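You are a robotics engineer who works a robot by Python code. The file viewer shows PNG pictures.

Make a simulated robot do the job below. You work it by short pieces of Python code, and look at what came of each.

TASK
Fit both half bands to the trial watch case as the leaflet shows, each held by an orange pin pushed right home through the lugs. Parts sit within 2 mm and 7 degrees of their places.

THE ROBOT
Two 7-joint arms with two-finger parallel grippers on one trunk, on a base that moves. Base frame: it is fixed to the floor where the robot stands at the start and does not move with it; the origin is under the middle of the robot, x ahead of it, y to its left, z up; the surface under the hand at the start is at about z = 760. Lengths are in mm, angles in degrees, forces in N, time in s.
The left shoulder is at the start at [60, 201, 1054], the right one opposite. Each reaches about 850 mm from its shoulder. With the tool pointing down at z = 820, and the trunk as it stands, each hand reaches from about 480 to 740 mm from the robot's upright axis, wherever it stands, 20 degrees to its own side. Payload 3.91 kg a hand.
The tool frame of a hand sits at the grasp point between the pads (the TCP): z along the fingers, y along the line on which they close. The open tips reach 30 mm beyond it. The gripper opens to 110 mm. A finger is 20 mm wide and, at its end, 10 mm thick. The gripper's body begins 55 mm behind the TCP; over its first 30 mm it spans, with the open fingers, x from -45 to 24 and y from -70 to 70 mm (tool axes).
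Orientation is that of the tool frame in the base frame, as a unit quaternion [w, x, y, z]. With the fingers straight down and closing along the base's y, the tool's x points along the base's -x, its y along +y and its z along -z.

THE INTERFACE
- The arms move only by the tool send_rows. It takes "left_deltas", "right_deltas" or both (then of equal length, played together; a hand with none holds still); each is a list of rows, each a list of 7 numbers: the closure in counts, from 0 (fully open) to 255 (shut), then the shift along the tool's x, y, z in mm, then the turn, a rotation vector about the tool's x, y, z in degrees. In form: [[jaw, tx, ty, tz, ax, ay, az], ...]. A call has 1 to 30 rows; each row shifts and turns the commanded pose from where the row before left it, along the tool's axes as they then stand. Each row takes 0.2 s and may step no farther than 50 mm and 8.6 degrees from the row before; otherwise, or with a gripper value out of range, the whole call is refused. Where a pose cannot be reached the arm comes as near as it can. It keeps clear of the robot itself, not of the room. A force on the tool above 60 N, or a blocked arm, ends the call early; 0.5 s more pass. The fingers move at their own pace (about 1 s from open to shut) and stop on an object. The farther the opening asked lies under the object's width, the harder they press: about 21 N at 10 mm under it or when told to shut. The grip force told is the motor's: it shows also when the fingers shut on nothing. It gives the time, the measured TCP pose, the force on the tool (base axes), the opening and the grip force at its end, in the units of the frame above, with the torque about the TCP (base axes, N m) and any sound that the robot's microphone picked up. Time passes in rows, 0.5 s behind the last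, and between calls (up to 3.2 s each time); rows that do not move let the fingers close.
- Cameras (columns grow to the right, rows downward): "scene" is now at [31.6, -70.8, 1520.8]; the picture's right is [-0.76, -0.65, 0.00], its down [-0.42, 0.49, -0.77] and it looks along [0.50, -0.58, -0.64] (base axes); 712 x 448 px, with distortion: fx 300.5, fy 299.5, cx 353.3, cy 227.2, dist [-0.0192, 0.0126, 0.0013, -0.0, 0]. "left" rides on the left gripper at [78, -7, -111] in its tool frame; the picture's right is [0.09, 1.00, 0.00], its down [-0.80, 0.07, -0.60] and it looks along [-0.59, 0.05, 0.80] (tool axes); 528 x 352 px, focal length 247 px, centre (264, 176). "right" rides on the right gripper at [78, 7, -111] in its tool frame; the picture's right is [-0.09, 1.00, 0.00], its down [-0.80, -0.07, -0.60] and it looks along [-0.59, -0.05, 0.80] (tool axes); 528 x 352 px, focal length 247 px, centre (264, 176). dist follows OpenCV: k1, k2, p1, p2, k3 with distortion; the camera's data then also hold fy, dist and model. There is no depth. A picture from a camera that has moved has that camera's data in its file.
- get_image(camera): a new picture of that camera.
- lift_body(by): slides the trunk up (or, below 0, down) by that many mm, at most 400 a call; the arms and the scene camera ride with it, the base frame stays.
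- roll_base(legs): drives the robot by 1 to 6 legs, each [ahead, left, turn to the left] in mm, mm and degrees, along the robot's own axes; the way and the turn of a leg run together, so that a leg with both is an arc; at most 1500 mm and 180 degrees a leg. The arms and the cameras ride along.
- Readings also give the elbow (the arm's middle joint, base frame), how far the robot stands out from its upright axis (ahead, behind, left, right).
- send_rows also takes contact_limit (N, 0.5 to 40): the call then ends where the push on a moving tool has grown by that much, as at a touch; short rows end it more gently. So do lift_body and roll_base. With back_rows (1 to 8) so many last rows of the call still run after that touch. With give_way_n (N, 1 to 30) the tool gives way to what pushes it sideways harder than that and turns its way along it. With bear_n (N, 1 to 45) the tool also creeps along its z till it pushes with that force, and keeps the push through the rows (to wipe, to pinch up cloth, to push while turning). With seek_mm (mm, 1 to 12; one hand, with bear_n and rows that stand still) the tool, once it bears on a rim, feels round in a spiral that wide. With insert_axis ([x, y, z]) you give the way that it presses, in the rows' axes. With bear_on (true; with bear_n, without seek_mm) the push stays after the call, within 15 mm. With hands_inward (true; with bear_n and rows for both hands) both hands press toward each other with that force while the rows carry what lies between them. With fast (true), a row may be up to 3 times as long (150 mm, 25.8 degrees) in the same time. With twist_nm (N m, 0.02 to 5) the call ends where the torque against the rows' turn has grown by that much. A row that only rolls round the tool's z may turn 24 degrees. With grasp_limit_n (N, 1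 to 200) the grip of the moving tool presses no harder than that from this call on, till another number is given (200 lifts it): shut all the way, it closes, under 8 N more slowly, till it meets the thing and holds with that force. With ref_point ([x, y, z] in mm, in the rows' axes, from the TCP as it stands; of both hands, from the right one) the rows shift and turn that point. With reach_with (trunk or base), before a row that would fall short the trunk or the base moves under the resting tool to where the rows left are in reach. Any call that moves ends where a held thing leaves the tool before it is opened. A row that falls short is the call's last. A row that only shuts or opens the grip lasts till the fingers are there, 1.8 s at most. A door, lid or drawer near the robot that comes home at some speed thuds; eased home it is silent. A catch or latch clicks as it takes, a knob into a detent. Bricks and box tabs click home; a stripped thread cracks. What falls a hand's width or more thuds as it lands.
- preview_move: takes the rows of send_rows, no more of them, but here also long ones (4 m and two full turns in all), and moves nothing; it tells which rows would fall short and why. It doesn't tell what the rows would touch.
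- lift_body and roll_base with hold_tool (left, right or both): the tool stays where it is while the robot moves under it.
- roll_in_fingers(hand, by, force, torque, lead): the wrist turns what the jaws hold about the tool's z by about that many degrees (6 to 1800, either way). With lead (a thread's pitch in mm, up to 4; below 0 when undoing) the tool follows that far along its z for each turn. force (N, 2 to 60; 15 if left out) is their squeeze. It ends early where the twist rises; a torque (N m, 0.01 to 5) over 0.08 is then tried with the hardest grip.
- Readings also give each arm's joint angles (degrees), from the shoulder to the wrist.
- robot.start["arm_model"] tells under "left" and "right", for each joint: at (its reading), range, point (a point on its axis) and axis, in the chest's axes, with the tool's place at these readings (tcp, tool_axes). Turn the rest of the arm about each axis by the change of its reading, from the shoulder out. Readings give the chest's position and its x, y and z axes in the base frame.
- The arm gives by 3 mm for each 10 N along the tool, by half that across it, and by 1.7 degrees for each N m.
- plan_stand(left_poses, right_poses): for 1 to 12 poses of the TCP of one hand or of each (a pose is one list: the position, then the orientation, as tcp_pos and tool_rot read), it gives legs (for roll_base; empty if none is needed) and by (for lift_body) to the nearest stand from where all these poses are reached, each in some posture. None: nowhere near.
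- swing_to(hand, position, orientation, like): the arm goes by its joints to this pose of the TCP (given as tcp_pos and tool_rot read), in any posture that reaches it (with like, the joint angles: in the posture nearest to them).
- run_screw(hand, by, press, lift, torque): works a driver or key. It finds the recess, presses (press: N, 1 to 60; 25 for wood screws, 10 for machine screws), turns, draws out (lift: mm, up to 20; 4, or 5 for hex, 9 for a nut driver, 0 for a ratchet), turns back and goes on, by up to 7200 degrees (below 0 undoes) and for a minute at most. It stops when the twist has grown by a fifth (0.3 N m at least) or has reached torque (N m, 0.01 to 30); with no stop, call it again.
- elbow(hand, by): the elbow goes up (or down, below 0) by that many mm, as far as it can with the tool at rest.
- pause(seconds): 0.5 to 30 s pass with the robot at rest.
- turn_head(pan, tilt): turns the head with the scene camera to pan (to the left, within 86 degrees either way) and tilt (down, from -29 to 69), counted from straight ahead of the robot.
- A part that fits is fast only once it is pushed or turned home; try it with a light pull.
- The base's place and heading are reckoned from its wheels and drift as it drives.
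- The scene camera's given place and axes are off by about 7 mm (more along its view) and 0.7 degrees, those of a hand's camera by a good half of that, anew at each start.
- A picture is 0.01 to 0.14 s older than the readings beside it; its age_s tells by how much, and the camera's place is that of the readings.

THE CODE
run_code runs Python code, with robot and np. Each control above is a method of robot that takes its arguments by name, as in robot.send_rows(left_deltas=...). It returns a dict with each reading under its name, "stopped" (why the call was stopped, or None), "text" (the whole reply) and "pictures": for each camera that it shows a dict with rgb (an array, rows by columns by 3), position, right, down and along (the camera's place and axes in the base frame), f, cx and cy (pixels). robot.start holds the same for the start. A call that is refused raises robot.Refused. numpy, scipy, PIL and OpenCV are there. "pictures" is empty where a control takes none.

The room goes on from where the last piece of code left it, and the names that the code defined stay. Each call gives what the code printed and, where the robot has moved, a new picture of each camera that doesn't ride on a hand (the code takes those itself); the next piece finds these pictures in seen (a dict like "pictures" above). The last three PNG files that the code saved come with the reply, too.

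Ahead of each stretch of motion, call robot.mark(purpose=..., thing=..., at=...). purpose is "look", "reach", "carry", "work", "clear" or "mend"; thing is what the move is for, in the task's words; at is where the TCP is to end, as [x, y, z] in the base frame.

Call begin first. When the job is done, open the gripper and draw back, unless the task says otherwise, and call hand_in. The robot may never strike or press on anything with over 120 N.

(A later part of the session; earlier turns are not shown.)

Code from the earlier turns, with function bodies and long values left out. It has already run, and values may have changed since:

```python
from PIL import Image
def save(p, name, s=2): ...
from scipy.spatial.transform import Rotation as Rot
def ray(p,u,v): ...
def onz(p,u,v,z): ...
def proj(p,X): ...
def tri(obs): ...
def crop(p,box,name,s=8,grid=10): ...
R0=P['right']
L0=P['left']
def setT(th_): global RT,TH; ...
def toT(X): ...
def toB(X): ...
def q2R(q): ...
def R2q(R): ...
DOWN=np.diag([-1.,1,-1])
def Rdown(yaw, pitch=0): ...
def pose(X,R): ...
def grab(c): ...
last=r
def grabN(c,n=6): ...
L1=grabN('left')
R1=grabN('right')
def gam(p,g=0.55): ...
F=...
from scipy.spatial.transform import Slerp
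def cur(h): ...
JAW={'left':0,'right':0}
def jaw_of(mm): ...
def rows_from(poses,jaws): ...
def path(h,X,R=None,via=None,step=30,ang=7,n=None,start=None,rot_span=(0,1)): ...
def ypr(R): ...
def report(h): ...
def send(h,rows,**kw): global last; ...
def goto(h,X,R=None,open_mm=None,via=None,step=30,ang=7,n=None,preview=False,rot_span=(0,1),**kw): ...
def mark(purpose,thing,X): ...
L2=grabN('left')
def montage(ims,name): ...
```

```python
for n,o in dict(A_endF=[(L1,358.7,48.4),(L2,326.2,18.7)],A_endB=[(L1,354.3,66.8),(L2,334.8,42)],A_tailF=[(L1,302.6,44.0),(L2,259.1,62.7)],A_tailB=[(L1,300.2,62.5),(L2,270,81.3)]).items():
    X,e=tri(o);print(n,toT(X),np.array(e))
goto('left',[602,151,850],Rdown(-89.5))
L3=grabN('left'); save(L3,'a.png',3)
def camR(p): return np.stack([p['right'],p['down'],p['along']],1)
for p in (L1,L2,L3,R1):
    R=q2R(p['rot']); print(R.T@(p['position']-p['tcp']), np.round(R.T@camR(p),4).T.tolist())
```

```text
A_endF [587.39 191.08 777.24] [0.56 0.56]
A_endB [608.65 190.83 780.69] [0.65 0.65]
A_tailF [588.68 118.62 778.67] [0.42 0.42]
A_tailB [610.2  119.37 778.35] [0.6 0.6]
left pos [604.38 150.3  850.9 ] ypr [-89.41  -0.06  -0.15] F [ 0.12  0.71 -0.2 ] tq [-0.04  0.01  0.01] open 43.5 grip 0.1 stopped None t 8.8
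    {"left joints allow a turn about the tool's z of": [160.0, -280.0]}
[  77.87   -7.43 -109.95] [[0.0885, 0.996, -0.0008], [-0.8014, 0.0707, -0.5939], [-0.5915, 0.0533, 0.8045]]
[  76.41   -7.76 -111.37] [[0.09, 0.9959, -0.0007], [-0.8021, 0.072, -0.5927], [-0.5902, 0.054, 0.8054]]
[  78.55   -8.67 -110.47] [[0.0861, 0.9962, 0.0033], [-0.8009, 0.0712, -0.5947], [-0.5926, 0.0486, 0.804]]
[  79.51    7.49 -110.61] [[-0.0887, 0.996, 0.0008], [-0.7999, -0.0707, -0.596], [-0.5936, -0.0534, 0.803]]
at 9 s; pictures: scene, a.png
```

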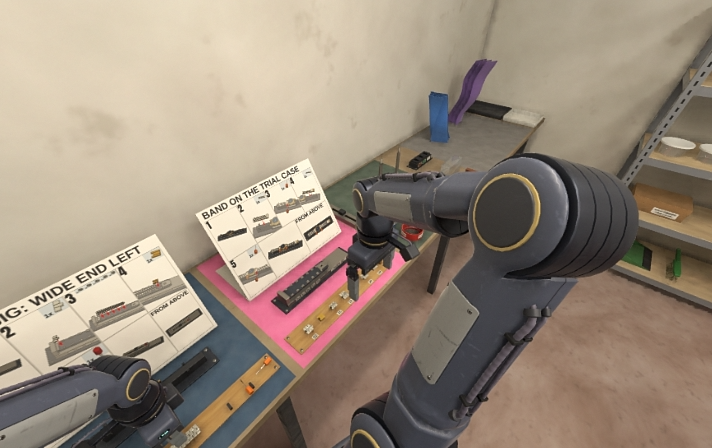

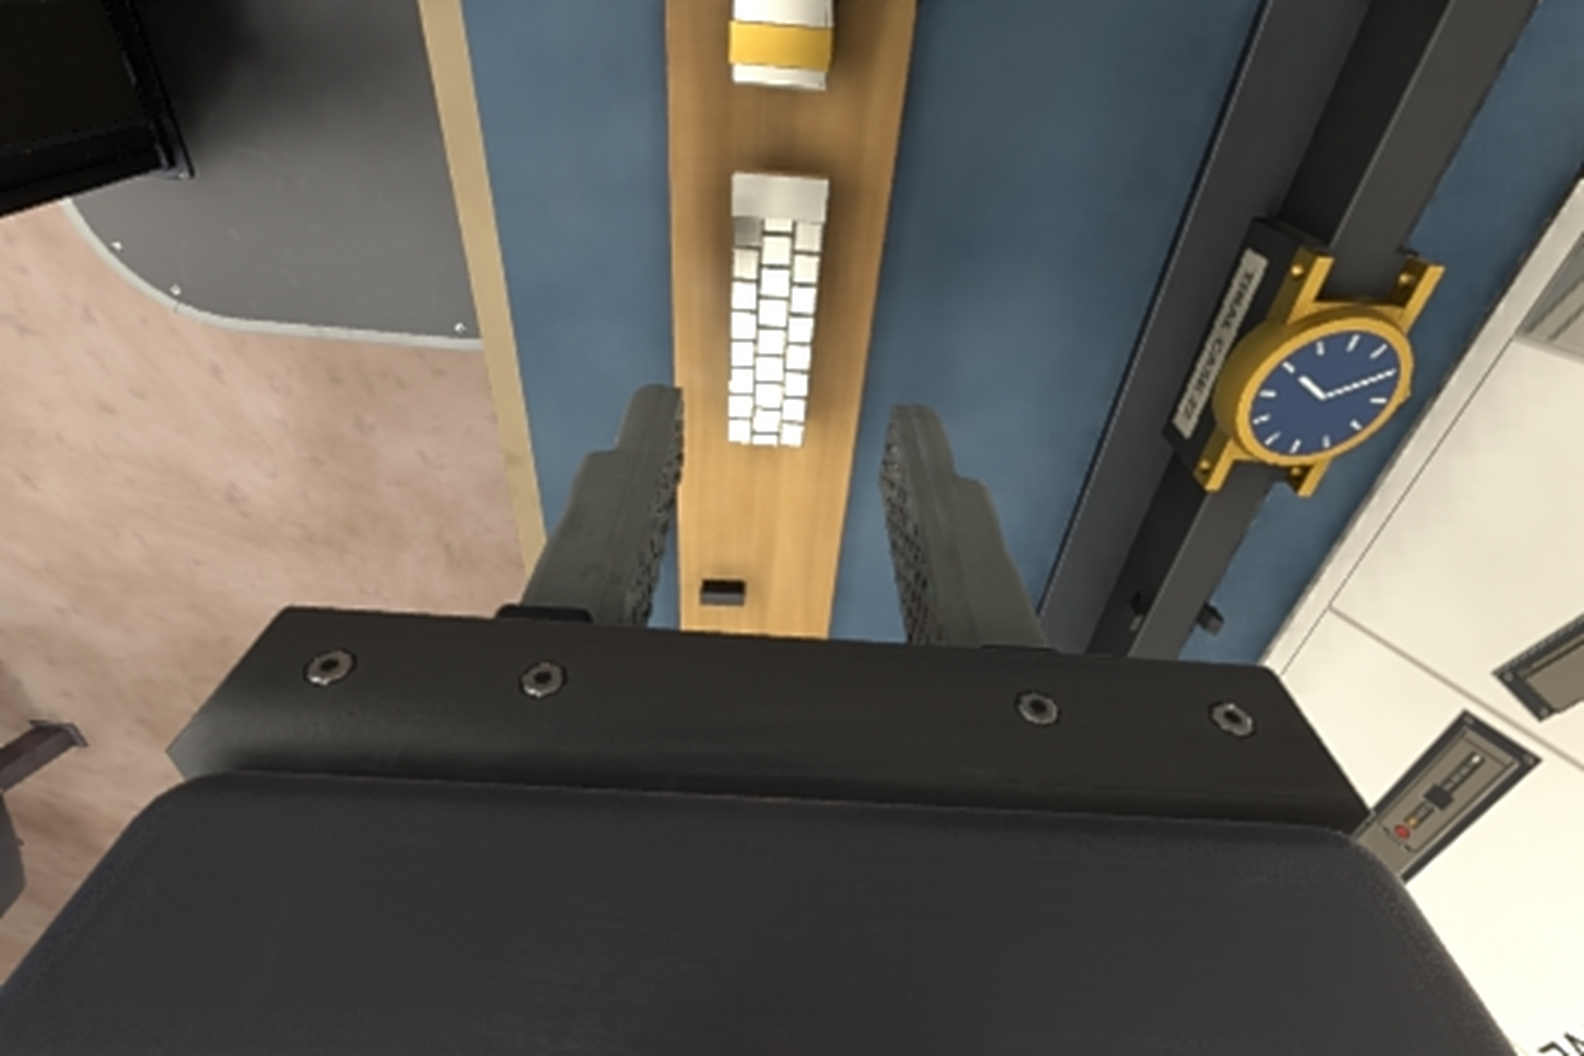

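```python
def H(X,R):
    T=np.eye(4);T[:3,:3]=R;T[:3,3]=X;return T
def Tread(p): return H(toT(p['tcp']),RT.T@q2R(p['rot']))
def Tcam(p):
    U,_,Vt=np.linalg.svd(camR(p)); return H(toT(p['position']),RT.T@U@Vt)
inv=np.linalg.inv
C1=Tread(L1); C2=C1@inv(Tread(L1))@H([612,112,935],Rdown(-35)); C3=C2@inv(Tread(L2))@H([602,151,850],Rdown(-89.5))
L1['cmd']=C1;L2['cmd']=C2;L3['cmd']=C3;R1['cmd']=Tread(R1)
for p in (L1,L2,L3):
    M=inv(p['cmd'])@Tcam(p); print(M[:3,3],Rot.from_matrix(M[:3,:3]).as_euler('ZYX',degrees=True))
    M=inv(p['cmd'])@Tread(p); print('    ',M[:3,3],Rot.from_matrix(M[:3,:3]).as_rotvec(degrees=True))
montage([crop(L3,(232,0,290,80),'t1.jpg',12),crop(L3,(228,110,286,210),'t1.jpg',12)],'a.png')
crop(gam(L3,0.7),(385,65,490,172),'b.png',12)
montage([crop(L2,(110,80,220,175),'t1.jpg',9),crop(gam(L2),(230,165,300,210),'t1.jpg',9)],'c.png')
```

```text
[  77.87   -7.43 -109.95] [ 84.92   0.05 -36.43]
     [-0.  0.  0.] [-0.  0.  0.]
[  78.37   -8.18 -110.9 ] [ 84.82  -0.03 -36.26]
     [ 2.13 -0.55  0.6 ] [ 0.08  0.09 -0.01]
[  78.73   -8.15 -110.71] [ 84.96  -0.46 -36.54]
     [ 0.05  0.14 -0.31] [ 0.26 -0.07 -0.1 ]
at 9 s; pictures: a.png, b.png, c.png
```

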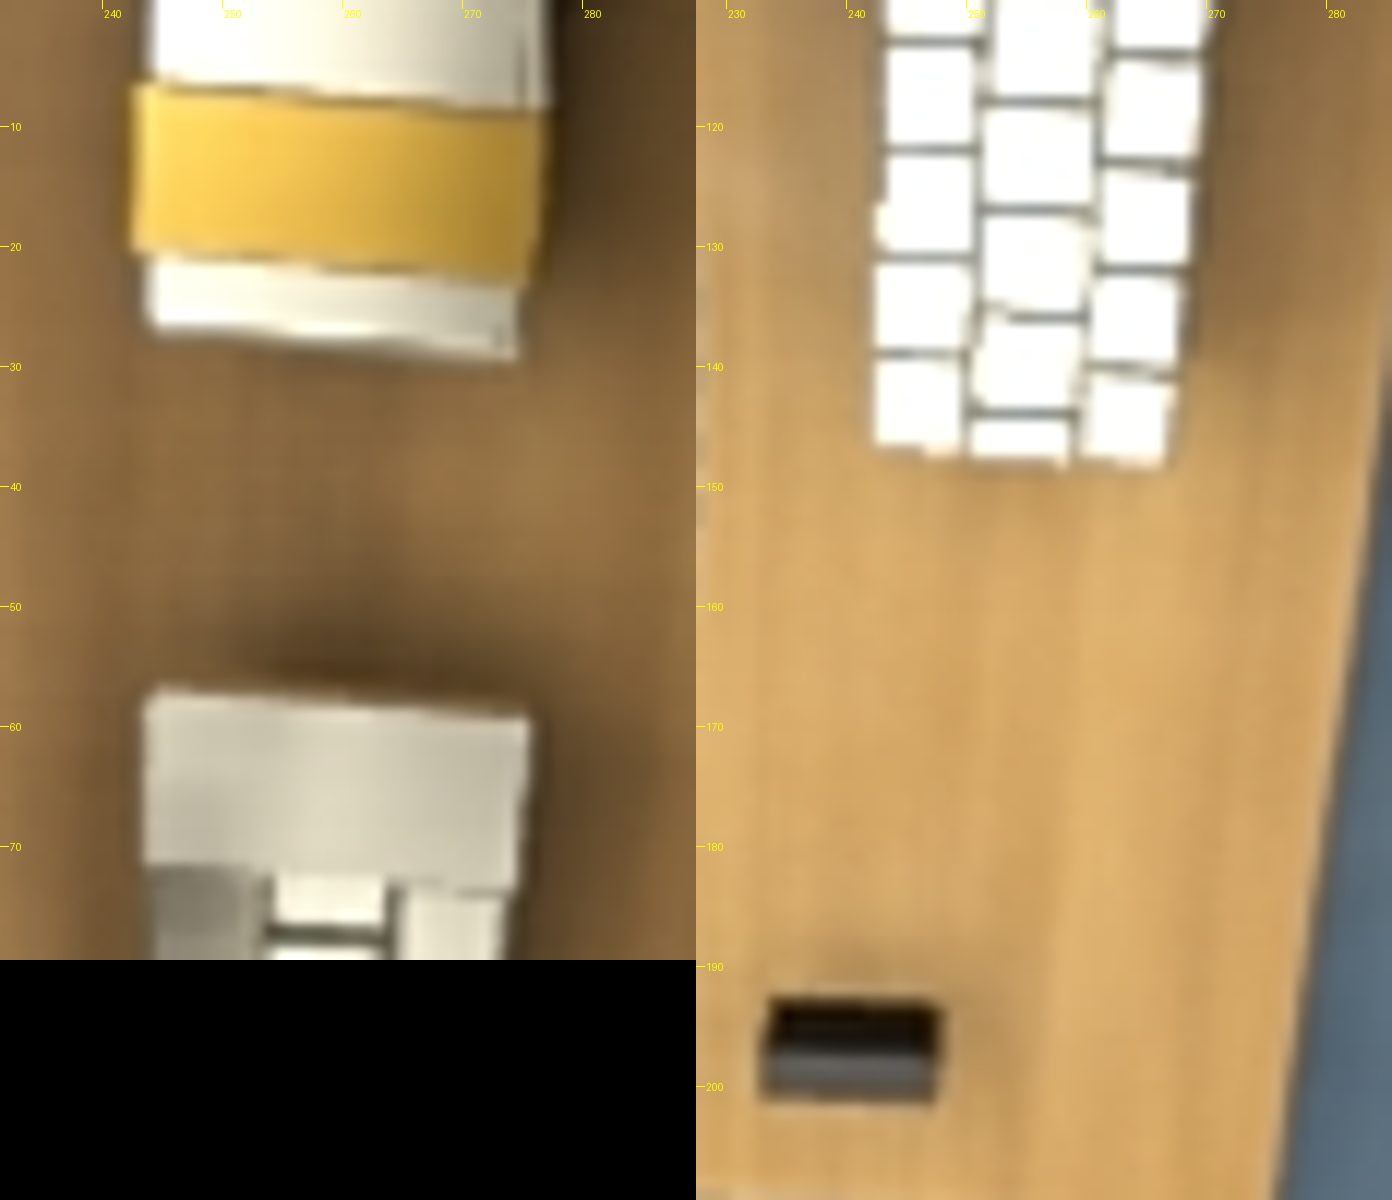

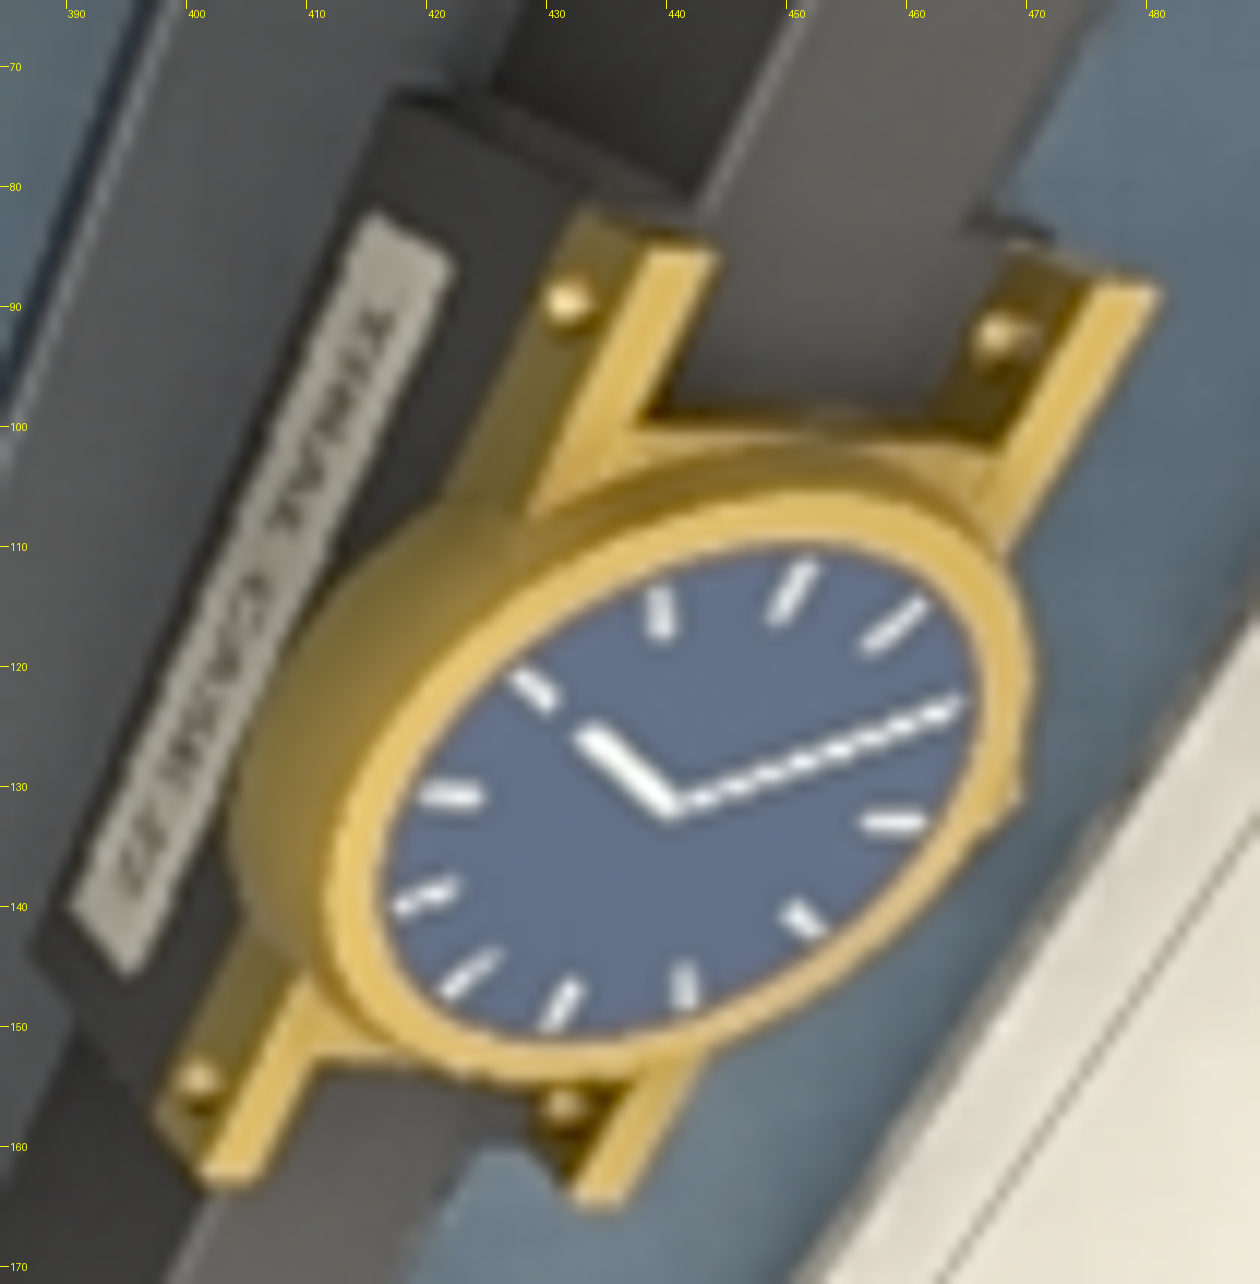

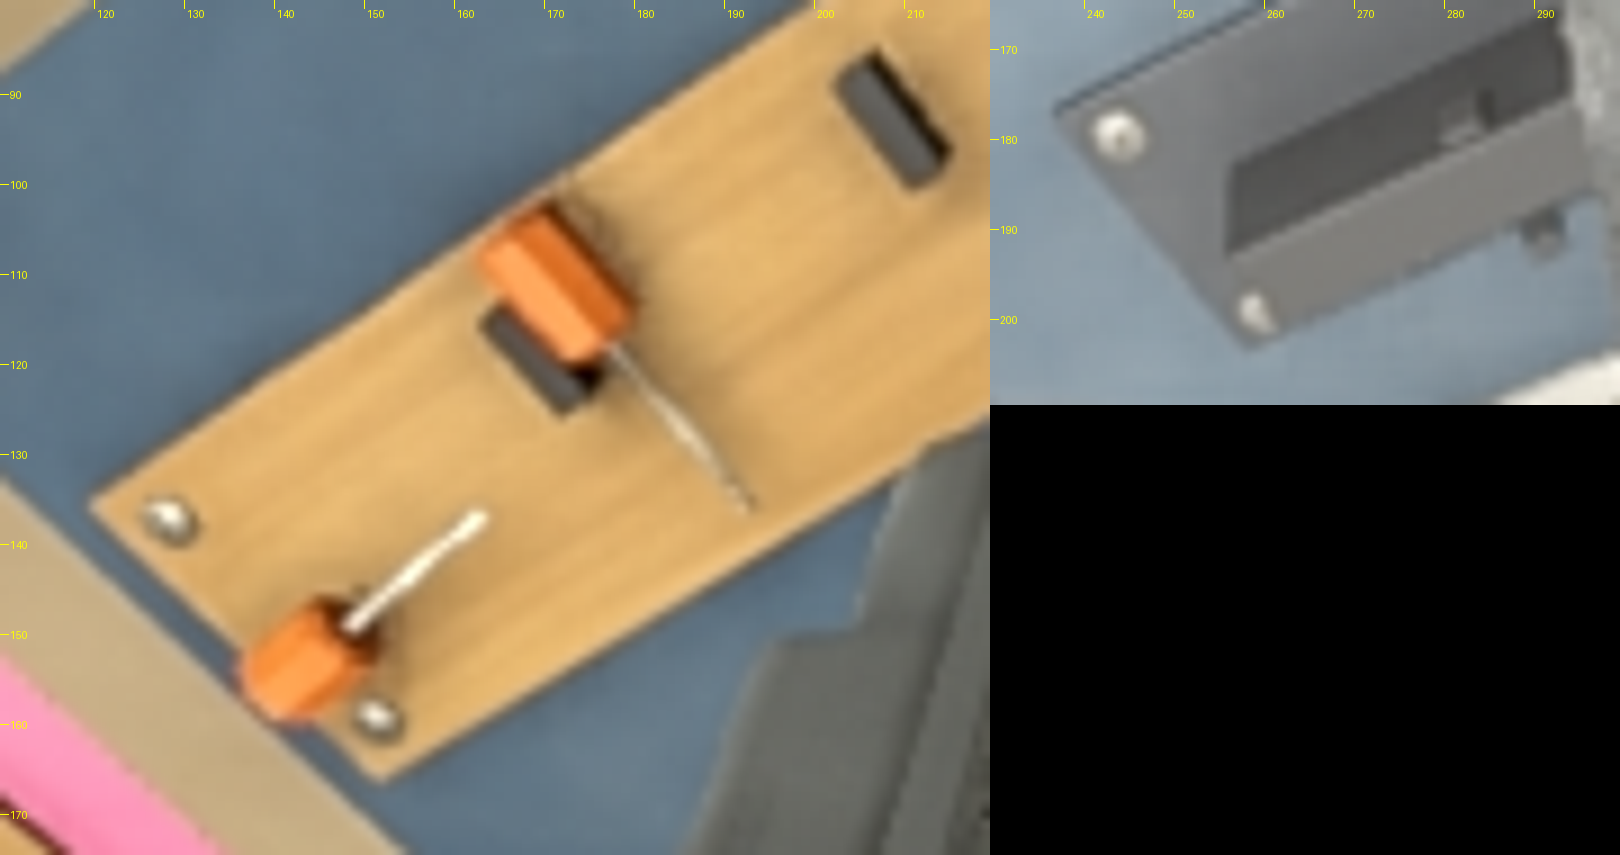

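```python
from scipy.optimize import least_squares
from scipy import ndimage as ndi
def expm6(v): return H(v[:3],Rot.from_rotvec(v[3:6],degrees=True).as_matrix())
def log6(T): return np.r_[T[:3,3],Rot.from_matrix(T[:3,:3]).as_rotvec(degrees=True)]
NOM={'left':H([78.2,-7,-111],Rot.from_euler('ZYX',[84.9,0,-36.45],degrees=True).as_matrix()),
     'right':H([78.2,7,-111],Rot.from_euler('ZYX',[95.1,0,-36.45],degrees=True).as_matrix())}
V={'L1':L1,'L2':L2,'L3':L3}
OBS={}  # (view,name)->(u,v,sigma)
def add(view,sig=0.4,**pts):
    for k,(u,v) in pts.items(): OBS[(view,k)]=(u,v,sig)
FING=[] # hand,opening,sx,sy,u,v
FING+=[('left',110,1,-1,174.2,124.6),('left',110,-1,-1,177.7,151),('left',110,1,1,347.3,137.8),('left',110,-1,1,339.6,162.6),
       ('left',43.7,1,-1,227.3,128.6),('left',43.7,1,1,296.6,134.2)]
CP=dict(n=731,t=157,psi=1.3,rm=15,zd=804,zl=800,wo=15,wi=11.2,Le=32,Lw=21,Lh=26,zh=796,zb=792)
PT={}
def casept(k,c):
    if k.startswith('m') and k[1:].isdigit():
        a=np.radians(30*int(k[1:])); q=[c['rm']*np.sin(a),c['rm']*np.cos(a),c['zd']]
    elif k[:2] in('LF','LB','RF','RB') and k[2]=='_':
        st=1 if k[0]=='L' else -1; sn=-1 if k[1]=='F' else 1; w=k[3:]
        q={'oe':[sn*c['wo'],st*c['Le'],c['zl']],'ie':[sn*c['wi'],st*c['Le'],c['zl']],'w':[sn*c['wi'],st*c['Lw'],c['zl']],
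           'h':[-c['wo'] if sn<0 else c['wi'],st*c['Lh'],c['zh']],'b':[-c['wo'] if sn<0 else c['wi'],st*c['Le'],c['zb']]}[w]
    else: return None
    return c2t(q,c)
def c2t(q,c=None):
    c=c or CP; a=np.radians(c['psi']); q=np.array(q,float)
    return np.stack([c['n']+q[...,0]*np.cos(a)-q[...,1]*np.sin(a),c['t']+q[...,0]*np.sin(a)+q[...,1]*np.cos(a),q[...,2]],-1)
def t2c(X,c=None):
    c=c or CP; a=np.radians(c['psi']); X=np.array(X,float); x=X[...,0]-c['n'];y=X[...,1]-c['t']
    return np.stack([x*np.cos(a)+y*np.sin(a),-x*np.sin(a)+y*np.cos(a),X[...,2]],-1)
HE={'left':np.zeros(6),'right':np.zeros(6)}; OFF={'left':np.zeros(6),'right':np.zeros(6)}; FG=np.array([9.5,30.])
def pj(Tc,X):
    c=(np.array(X,float)-Tc[:3,3])@Tc[:3,:3]; return np.stack([c[...,0]/c[...,2]*247+263.5,c[...,1]/c[...,2]*247+175.5],-1)
PIV=H([680,130,830],np.eye(3))
def offT(o): return PIV@expm6(o)@inv(PIV)
def mount(h): return NOM[h]@expm6(HE[h])
def camT(p): return p.get('T',offT(OFF[p['hand']])@p['cmd'])@mount(p['hand'])
def rayT(Tc,u,v):
    d=Tc[:3,:3]@np.array([(u-263.5)/247,(v-175.5)/247,1]); return Tc[:3,3],d/np.linalg.norm(d)
def onpl(Tc,u,v,val,ax=2):
    o,d=rayT(Tc,u,v); return o+d*(val-o[ax])/d[ax]
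def triT(obs):
    A=np.zeros((3,3));b=np.zeros(3); rs=[rayT(camT(p),u,v) for p,u,v in obs]
    for o,d in rs:
        M=np.eye(3)-np.outer(d,d);A+=M;b+=M@o
    X=np.linalg.solve(A,b); return X,np.array([np.linalg.norm(np.cross(X-o,d)) for o,d in rs])
def BA(verbose=True):
    global FG
    vs=list(V); cnt={}
    for (v,k) in OBS:
        if casept(k,CP) is None: cnt.setdefault(k,[]).append(v)
    ks=[k for k in cnt if len(cnt[k])>1]
    for k in ks: PT[k]=triT([(V[v],*OBS[(v,k)][:2]) for v in cnt[k]])[0]
    ck=list(CP)
    x0=np.r_[HE['left'],HE['right'],OFF['left'],OFF['right'],FG,[CP[k] for k in ck],np.zeros(6*len(vs)),np.ravel([PT[k] for k in ks])]
    i0=26+len(ck); i1=i0+6*len(vs)
    ob=[(v,k,o) for (v,k),o in OBS.items() if k in ks or casept(k,CP) is not None]
    def un(x):
        he={'left':x[0:6],'right':x[6:12]}; of={'left':x[12:18],'right':x[18:24]}; c=dict(zip(ck,x[26:i0]))
        T={v:offT(of[V[v]['hand']])@V[v]['cmd']@expm6(x[i0+6*i:i0+6*i+6]) for i,v in enumerate(vs)}
        pt=dict(zip(ks,x[i1:].reshape(-1,3))); return he,of,c,T,pt
    TR={v:inv(Tread(V[v])) for v in vs}; TC={v:inv(Tcam(V[v])@inv(NOM[V[v]['hand']])) for v in vs}
    names=list({k for _,k,_ in ob}); byv={v:[(names.index(k),o) for vv,k,o in ob if vv==v] for v in vs}
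    byv={v:(np.array([a for a,_ in l],int),np.array([b for _,b in l]).reshape(-1,3)) for v,l in byv.items()}
    def res(x):
        he,of,c,T,pt=un(x); M={h:NOM[h]@expm6(he[h]) for h in he}; r=[]
        XX=np.array([pt[k] if k in pt else casept(k,c) for k in names])
        for v in vs:
            ii,oo=byv[v]
            if len(ii): r.append(((pj(T[v]@M[V[v]['hand']],XX[ii])-oo[:,:2])/oo[:,2:]).ravel())
        for h,op,sx,sy,u,v in FING: r.append((pj(M[h],[sx*x[24],sy*op/2,x[25]])-[u,v])/0.4)
        r.append([(x[24]-9.5)/1,(x[25]-30)/0.4])
        for h in he: r.append(he[h]/[3,3,3,.35,.35,.35]); r.append(of[h]/[1.5,1.5,1.5,.3,.3,.3])
        for i,v in enumerate(vs):
            r.append(x[i0+6*i:i0+6*i+6]/np.array([.4,.4,.4,.15,.15,.15])/V[v].get('loose',1))
            r.append(log6(TR[v]@T[v])/[.8,.8,.8,.15,.15,.15]); r.append(log6(TC[v]@T[v])/[.6,.6,.6,.15,.15,.15])
        r.append((x[26:i0]-x0[26:i0])/30)
        return np.concatenate(r)
    s=least_squares(res,x0,loss='soft_l1',f_scale=2.0,max_nfev=15)
    he,of,c,T,pt=un(s.x); sd=np.sqrt(np.diag(inv(s.jac.T@s.jac)))
    HE.update({h:he[h].copy() for h in he});OFF.update({h:of[h].copy() for h in of});CP.update({k:float(c[k]) for k in c});PT.update(pt);FG=s.x[24:26].copy()
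    for v in vs: V[v]['T']=T[v]
    if verbose:
        print('cost',s.cost,'n',len(s.fun)-len(s.x)); print('HE',HE,sd[:12]);print('OFF',OFF,'FG',FG)
        print({k:(round(CP[k],2),round(float(e),2)) for k,e in zip(ck,sd[26:i0])})
        for i,v in enumerate(vs): print(v,s.x[i0+6*i:i0+6*i+6])
        if verbose>1:
            for k in ks: print(k,PT[k])
        for v,k,o in ob:
            e=pj(camT(V[v]),PT[k] if k in ks else casept(k,CP))-o[:2]
            if np.abs(e).max()>2.2*o[2]: print('  resid',v,k,e)
add('L1',A_endF=(358.7,48.4),A_endB=(354.3,66.8),A_tailF=(302.6,44.0),A_tailB=(300.2,62.5),LF_h=(331.7,142.6),LB_h=(328.4,157.2),RB_h=(295.8,155.3),
    sFR=(152.3,23.8),sBR=(158.3,57.7),fFR=(225.8,124.8),fFL=(382.7,134.2),r2FR=(248.7,31.4),r2FL=(253.4,31.7),r2BL=(253.2,46.2),r2BR=(248.6,45.9),bcFR=(144,16),bcBR=(152.7,63.5),pin1tip=(213.2,63.3),pin2tip=(187.3,45.3))
add('L2',A_endF=(326.2,18.7),A_endB=(334.8,42),A_tailF=(259.1,62.7),A_tailB=(270,81.3),LF_ie=(372.7,140.5),LF_oe=(371.3,137.6),LB_ie=(377.2,154.4),LB_oe=(378.6,157.0),LF_h=(365.9,138.6),LB_h=(372.1,154.6),RF_h=(323.7,158.5),
    sFR=(128.5,137.4),sBR=(151.5,159.5),fFR=(243.8,179.5),fFL=(434.2,85.3),r2FR=(202.2,88.7),r2FL=(205.5,86),r2BL=(214.7,98.2),r2BR=(211,101),bcFR=(119.3,135.6),bcBR=(151.8,166.6),pin1tip=(193,136.4),pin2tip=(163.5,136.4))
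add('L3',A_endF=(243.6,57.3),A_endB=(275.8,59.5),A_tailF=(242.3,146.6),A_tailB=(266.6,148.3),r2FL=(232.6,197),r2BL=(247.7,197.7),r2BR=(247.3,201.6),r2FR=(232.8,201.0),
    LF_oe=(438.4,85.2),LF_ie=(444.6,85.5),LF_w=(437.2,100.2),LB_ie=(476.2,88.0),LB_oe=(481.6,88.4),LB_w=(467.9,102.4),RF_oe=(401.0,163.2),RF_ie=(405.5,163.5),RF_w=(410.7,152.7),RB_ie=(432.0,164.9),RB_oe=(436.3,165.1),
    LF_h=(431.9,90.0),LB_h=(467.9,92.7),RF_h=(401.3,154.8),RB_h=(431.6,157),LF_b=(433.0,81.5),RF_b=(397.3,158))
def cent(p,u,v,r=2.6):
    g=p['flt'][...,0]*0.6+p['flt'][...,2]*0.4
    for it in range(5):
        yy,xx=np.mgrid[int(v)-7:int(v)+9,int(u)-7:int(u)+9]; w=np.exp(-(((xx-u)**2+(yy-v)**2)/r**2)**2)
        a=np.minimum(p['flt'][yy,xx,0],p['flt'][yy,xx,2]); m=w>0.3; lo=np.percentile(a[m],20); hi=a[m].max()
        a=np.clip(a-(lo+0.25*(hi-lo)),0,None)*w; u=(a*xx).sum()/a.sum(); v=(a*yy).sum()/a.sum()
    return float(u),float(v)
m3={0:(450.5,113.8),1:(459,116.7),3:(459,133),4:(451.4,141),5:(441.5,146.6),6:(431.3,148.3),7:(423.5,145.7),8:(420,139.3),9:(422,130.8),10:(429,122),11:(439.5,115.6)}
m2={0:(361.7,156.6),1:(362,160.8),3:(354,169.3),4:(348,171.2),5:(343,170),6:(339.2,166.5),7:(338,162),8:(341.2,157),9:(346,153.2),10:(352.2,151.8),11:(358,152.8)}
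add('L3',0.25,**{'m%d'%k:cent(L3,*uv,3.5) for k,uv in m3.items()})
add('L2',0.35,**{'m%d'%k:cent(L2,*uv,2.2) for k,uv in m2.items()})
BA(2)
```

```text
cost 78.19664000264498 n 178
HE {'left': array([ 0.87, -0.39, -0.63, -0.04,  0.15,  0.22]), 'right': array([ 0.,  0.,  0., -0.,  0.,  0.])} [0.63 0.49 0.62 0.15 0.2  0.13 3.   3.   3.   0.35 0.35 0.35]
OFF {'left': array([-0.21, -0.91,  0.02, -0.01,  0.02,  0.04]), 'right': array([-0., -0.,  0.,  0., -0.,  0.])} FG [ 9.36 29.86]
{'n': (731.36, 0.9), 't': (160.47, 0.65), 'psi': (1.25, 0.22), 'rm': (13.74, 0.09), 'zd': (803.68, 1.29), 'zl': (799.63, 1.32), 'wo': (14.53, 0.14), 'wi': (10.83, 0.11), 'Le': (30.52, 0.18), 'Lw': (20.77, 0.19), 'Lh': (25.82, 0.18), 'zh': (795.49, 1.36), 'zb': (792.29, 1.4)}
L1 [-0.32 -0.26  0.34  0.25 -0.1  -0.02]
L2 [ 0.38 -0.3   0.28  0.23  0.06  0.  ]
L3 [-0.29  0.05 -0.66 -0.14 -0.07  0.15]
A_endF [588.18 191.58 779.89]
A_endB [610.07 192.13 780.1 ]
A_tailF [590.13 119.66 775.78]
A_tailB [611.44 120.36 776.65]
sFR [585.53 -70.27 765.74]
sBR [624.47 -69.04 766.15]
fFR [712.95  21.73 769.44]
fFL [705.93 271.55 772.44]
r2FR [582.82  50.59 770.  ]
r2FL [582.45  56.18 770.38]
r2BL [598.31  56.99 770.89]
r2BR [598.54  51.2  770.56]
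bcFR [578.17 -79.64 764.15]
bcBR [633.27 -78.42 764.58]
pin1tip [623.19   5.67 773.71]
pin2tip [605.29 -27.39 771.1 ]
  resid L3 m7 [ 0.61 -0.16]
  resid L2 m1 [-0.78 -0.1 ]
at 9 s; pictures: none, as the robot has not moved
```

```python
CMD={'left':C3.copy(),'right':R1['cmd'].copy()}
def cur(h):
    T=offT(OFF[h])@CMD[h]; return T[:3,3].copy(),T[:3,:3].copy()
def report(h):
    X,R=cur(h)
    print(h,'cmd',X,ypr(R),'| read',toT(last[h+'_tcp_pos']),ypr(RT.T@q2R(last[h+'_tool_rot'])),'\n   F',toT(last[h+'_contact_force']),'tq',toT(last[h+'_torque']),'open',last[h+'_opening'],'grip',last[h+'_gripper_force'],'stopped',last['stopped'],'t',last['time_s'])
    ex={k:v for k,v in last.items() if k not in robot.start and k not in('pictures',) and 'joints allow' not in k}
    if ex: print('   ',ex)
def send(h,rows,**kw):
    global last
    last=robot.send_rows(**{h+'_deltas':rows},**kw); JAW[h]=rows[-1][0]
    for r_ in rows: CMD[h]=CMD[h]@expm6(np.array(r_[1:],float))
    if last['stopped']:
        print('STOPPED',last['text'])
        CMD[h]=inv(offT(OFF[h]))@H(toT(last[h+'_tcp_pos']),RT.T@q2R(last[h+'_tool_rot']))
    report(h); return last
def shot(h,name,n=6):
    p=grabN(h,n); p['cmd']=CMD[h].copy(); globals()[name]=p; p['name']=name
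    T=Tcam(p)@inv(NOM[h]); print(name,'tool by cam',T[:3,3],ypr(T[:3,:3])); return p
for uv in [(442.5,82),(450,66),(466.5,81),(477,65)]: print('rail',t2c(onpl(camT(L3),*uv,792.3)))
for uv in [(417.5,130.5),(423.5,128)]: print('post',t2c(onpl(camT(L2),*uv,792.3)))
goto('left',[599.9,156.8,802],Rdown(-88.7),via=[[599.9,156.8,835]],step=15)
shot('left','L4'); save(L4,'a.png',3)
crop(L4,(215,60,315,200),'b.png',9)
crop(gam(L4,0.7),(420,95,528,235),'c.png',9)
```

```text
rail [ -7.79  30.85 792.3 ]
rail [ -8.01  40.96 792.3 ]
rail [  8.08  32.62 792.3 ]
rail [  9.24  42.79 792.3 ]
post [  8.02  79.1  792.3 ]
post [  8.29  85.45 792.3 ]
left cmd [599.9 156.8 802. ] [-88.7   0.    0. ] | read [598.59 158.6  801.4 ] [-88.94  -0.08  -0.4 ] 
   F [ 0.16 -0.7  -0.6 ] tq [0.01 0.03 0.02] open 43.5 grip 0.0 stopped None t 10.2
L4 tool by cam [596.97 159.34 800.88] [-89.05   0.05  -0.37]
at 10 s; pictures: scene, a.png, b.png, c.png
```

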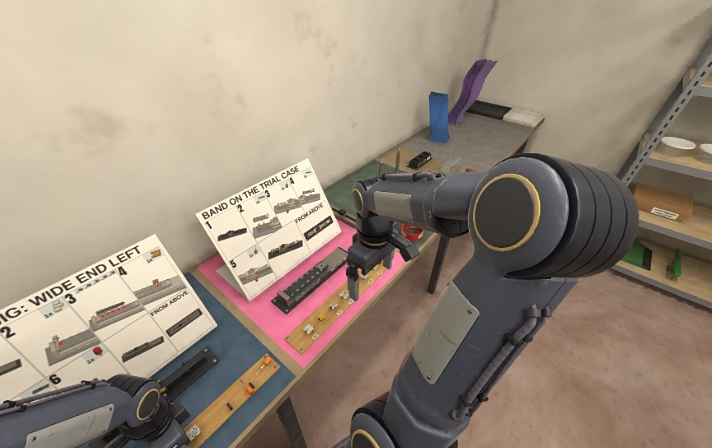

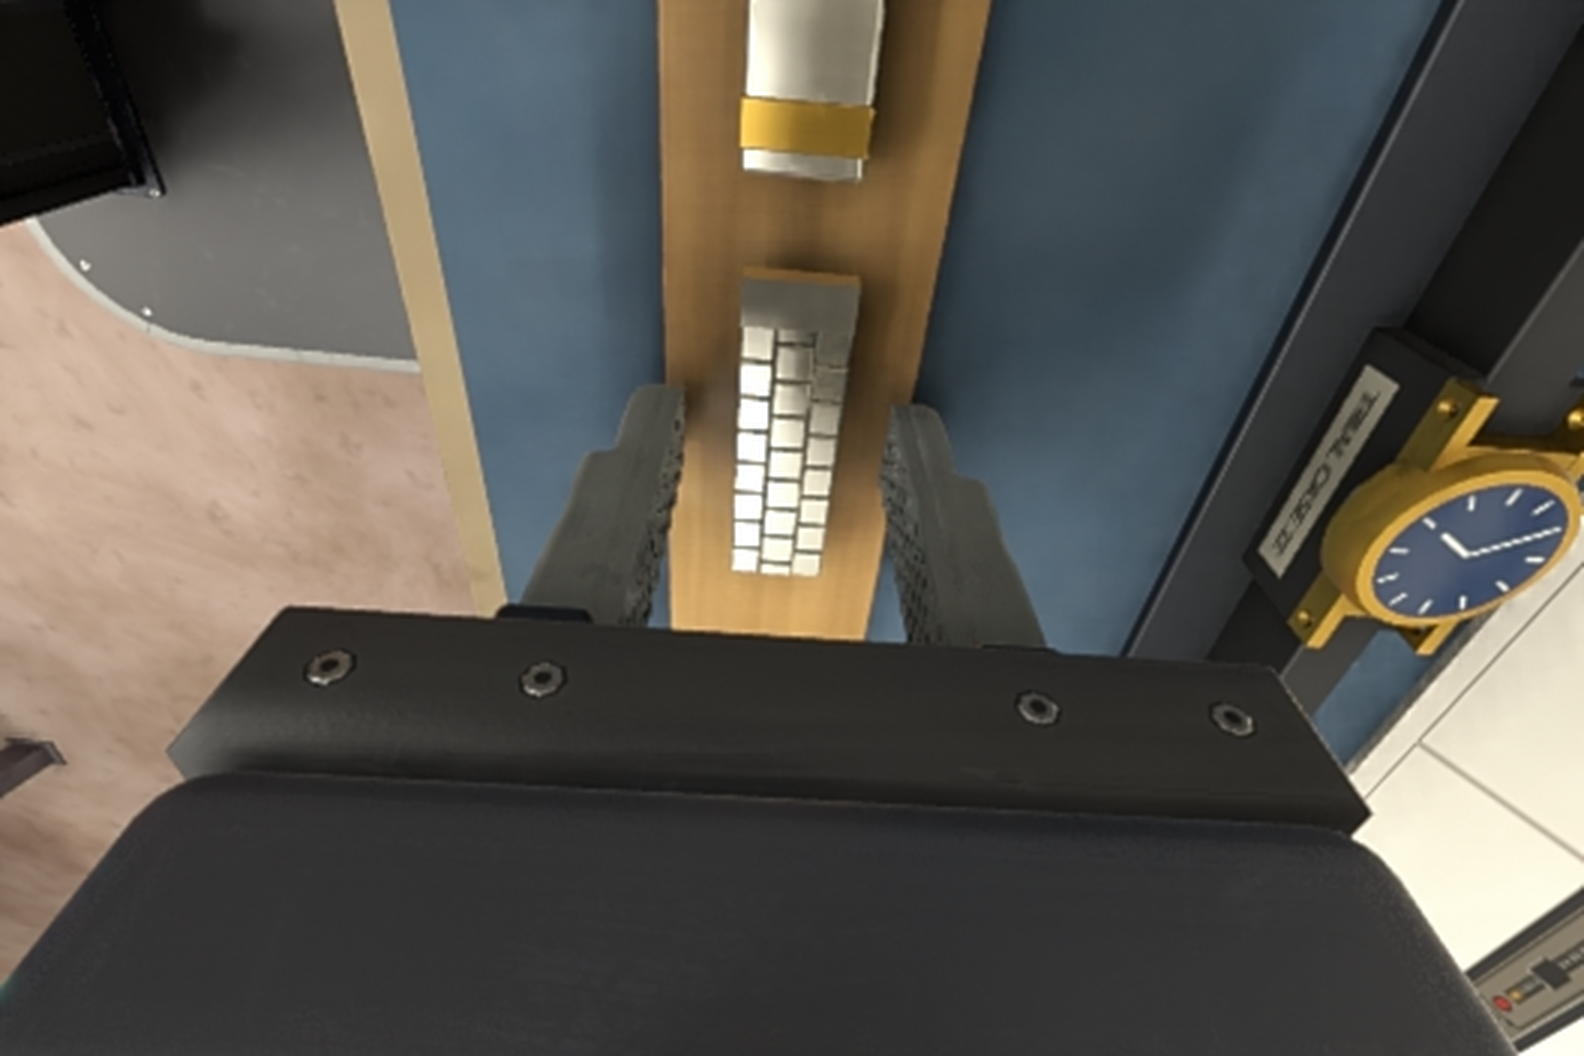

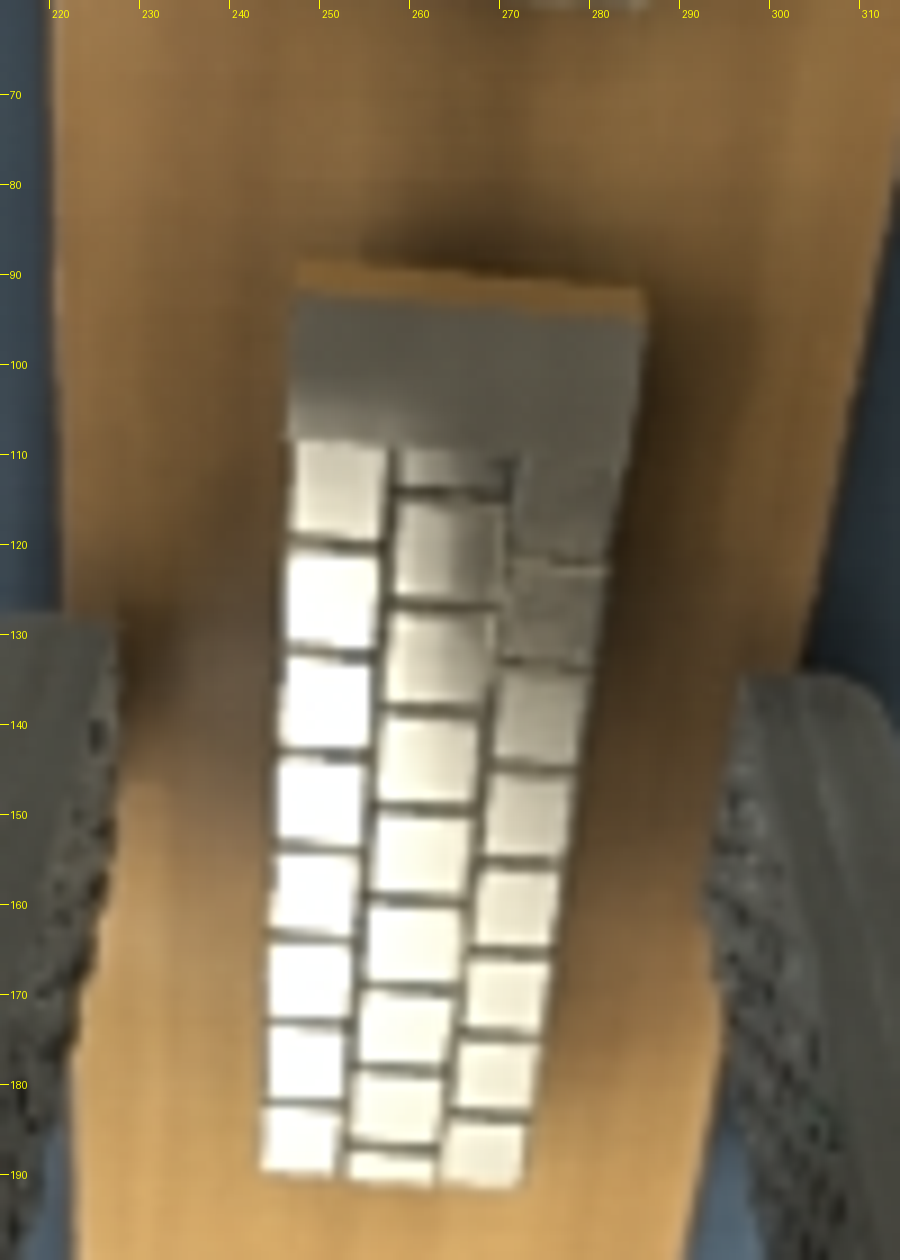

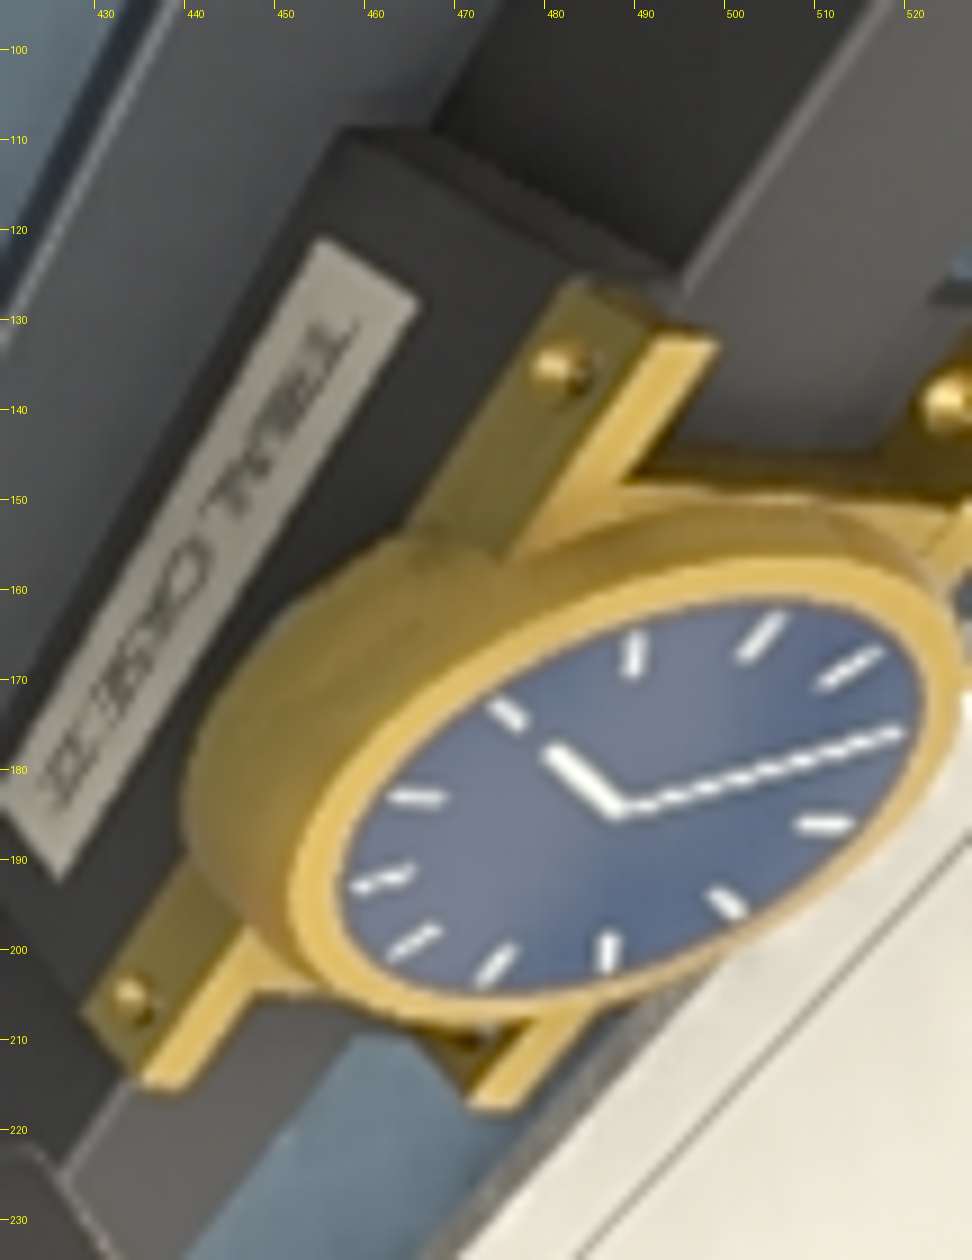

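```python
V['L4']=L4
for p in V.values(): p['loose']=2.2
add('L4',A_endF=(247.0,92.0),A_endB=(286.7,94.9),A_tailF=(243.2,189.8),A_tailB=(272.6,191.8),
    LF_oe=(492.2,131.8),LF_ie=(499.9,132.4),LF_w=(488.3,148.4),RF_oe=(434.9,215.6),RF_ie=(439.8,216),RF_w=(447.7,204.7),RB_ie=(471.2,217.7),RB_oe=(476.9,218),LF_b=(483.3,124.8),RF_b=(428.3,207.3),LF_h=(482.2,135.9),RF_h=(434.5,205.9))
m4={0:(504,165.3),1:(514,168.8),3:(511,186.1),4:(500.3,195),5:(487.1,200.3),6:(474.7,201.8),7:(465.5,199.2),8:(462,192.4),9:(465.8,183),10:(476,174),11:(490,167.2)}
add('L4',0.25,**{'m%d'%k:cent(L4,*uv,4.5) for k,uv in m4.items()})
BA(2)
T=L4['T'];print(T[:3,3],ypr(T[:3,:3]))
for k in ['A_endF','A_endB','A_tailF','A_tailB']: print(k,(inv(T)@np.r_[PT[k],1])[:3])
e=(PT['A_endF']+PT['A_endB'])/2
print('end bottom',onpl(camT(L4),267,89.8,e[1],1))
crop(L0,(35,72,125,150),'a.png',14)
```

```text
cost 68.62313490616765 n 244
HE {'left': array([ 2.48, -0.4 , -2.04, -0.01, -0.3 ,  0.1 ]), 'right': array([-0., -0., -0.,  0., -0.,  0.])} [0.56 0.44 0.49 0.12 0.18 0.12 3.   3.   3.   0.35 0.35 0.35]
OFF {'left': array([-1.32,  0.27, -0.67,  0.04,  0.2 , -0.03]), 'right': array([-0.,  0.,  0.,  0.,  0.,  0.])} FG [ 9.57 30.02]
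{'n': (732.96, 0.76), 't': (161.76, 0.55), 'psi': (1.29, 0.2), 'rm': (13.92, 0.07), 'zd': (798.96, 1.02), 'zl': (794.8, 1.04), 'wo': (14.72, 0.11), 'wi': (10.92, 0.09), 'Le': (31.17, 0.15), 'Lw': (21.23, 0.15), 'Lh': (26.4, 0.15), 'zh': (790.51, 1.07), 'zb': (787.24, 1.08)}
L1 [-0.46 -0.63  0.21  0.08 -0.12 -0.01]
L2 [ 0.4  -0.53  0.51  0.01  0.   -0.07]
L3 [ 0.31  0.27 -0.43  0.09 -0.17 -0.05]
L4 [ 0.61 -0.53 -0.05  0.18 -0.11  0.17]
A_endF [586.82 193.63 776.57]
A_endB [609.09 194.19 776.09]
A_tailF [588.56 120.74 773.84]
A_tailB [610.24 121.42 774.19]
sFR [583.23 -71.71 762.56]
sBR [622.74 -70.74 762.57]
fFR [713.57  20.64 763.95]
fFL [710.06 277.79 761.08]
r2FR [580.93  51.22 768.93]
r2FL [580.57  56.8  769.14]
r2BL [596.61  57.58 769.48]
r2BR [596.8   51.78 769.27]
bcFR [575.72 -81.12 761.12]
bcBR [631.72 -80.51 760.66]
pin1tip [621.86   4.92 769.59]
pin2tip [603.52 -28.53 767.32]
  resid L3 m7 [ 0.61 -0.33]
  resid L2 m1 [-0.84 -0.04]
  resid L4 m4 [-1.07 -1.6 ]
[598.19 158.7  801.65] [-88.94  -0.06  -0.36]
A_endF [ 35.16 -10.57  25.11]
A_endB [35.31 11.71 25.45]
A_tailF [-37.74 -10.15  27.91]
A_tailB [-37.47  11.53  27.43]
end bottom [598.02 193.91 769.77]
at 10 s; pictures: a.png
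```

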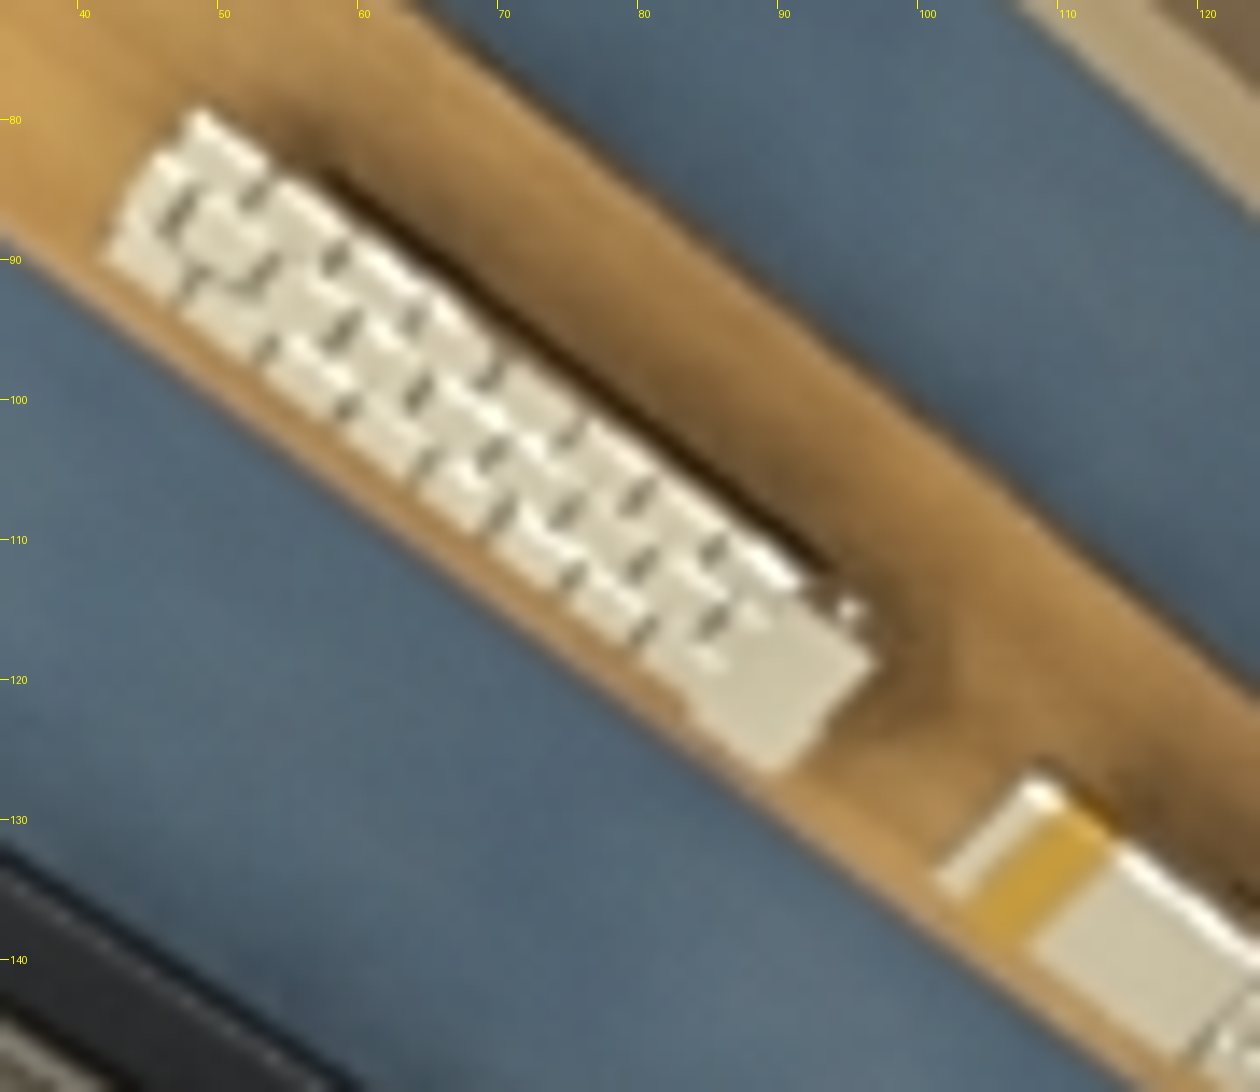

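```python
OBS.pop(('L4','m4'))
j=JAW['left']
send('left',[[j,0,0.5,3.5,0,0,0],[jaw_of(28),0,0,0,0,0,0],[255,0,0,0,0,0,0]],grasp_limit_n=16)
shot('left','L5'); save(L5,'a.png',2)
crop(L5,(215,60,315,200),'b.png',9)
```

```text
left cmd [599.22 158.11 798.09] [-88.77   0.06  -0.18] | read [599.1  160.17 798.3 ] [-88.69  -0.27  -0.24] 
   F [-0.6  -1.22  1.3 ] tq [-0.03 -0.02  0.04] open 21.2 grip 14.3 stopped None t 11.9
    {'left_mean force': [0.2, 0.23, 0.89], 'right_mean force': [0.1, 0.24, -0.09]}
L5 tool by cam [598.99 158.25 799.25] [-88.65  -0.34  -0.21]
at 12 s; pictures: scene, a.png, b.png
```

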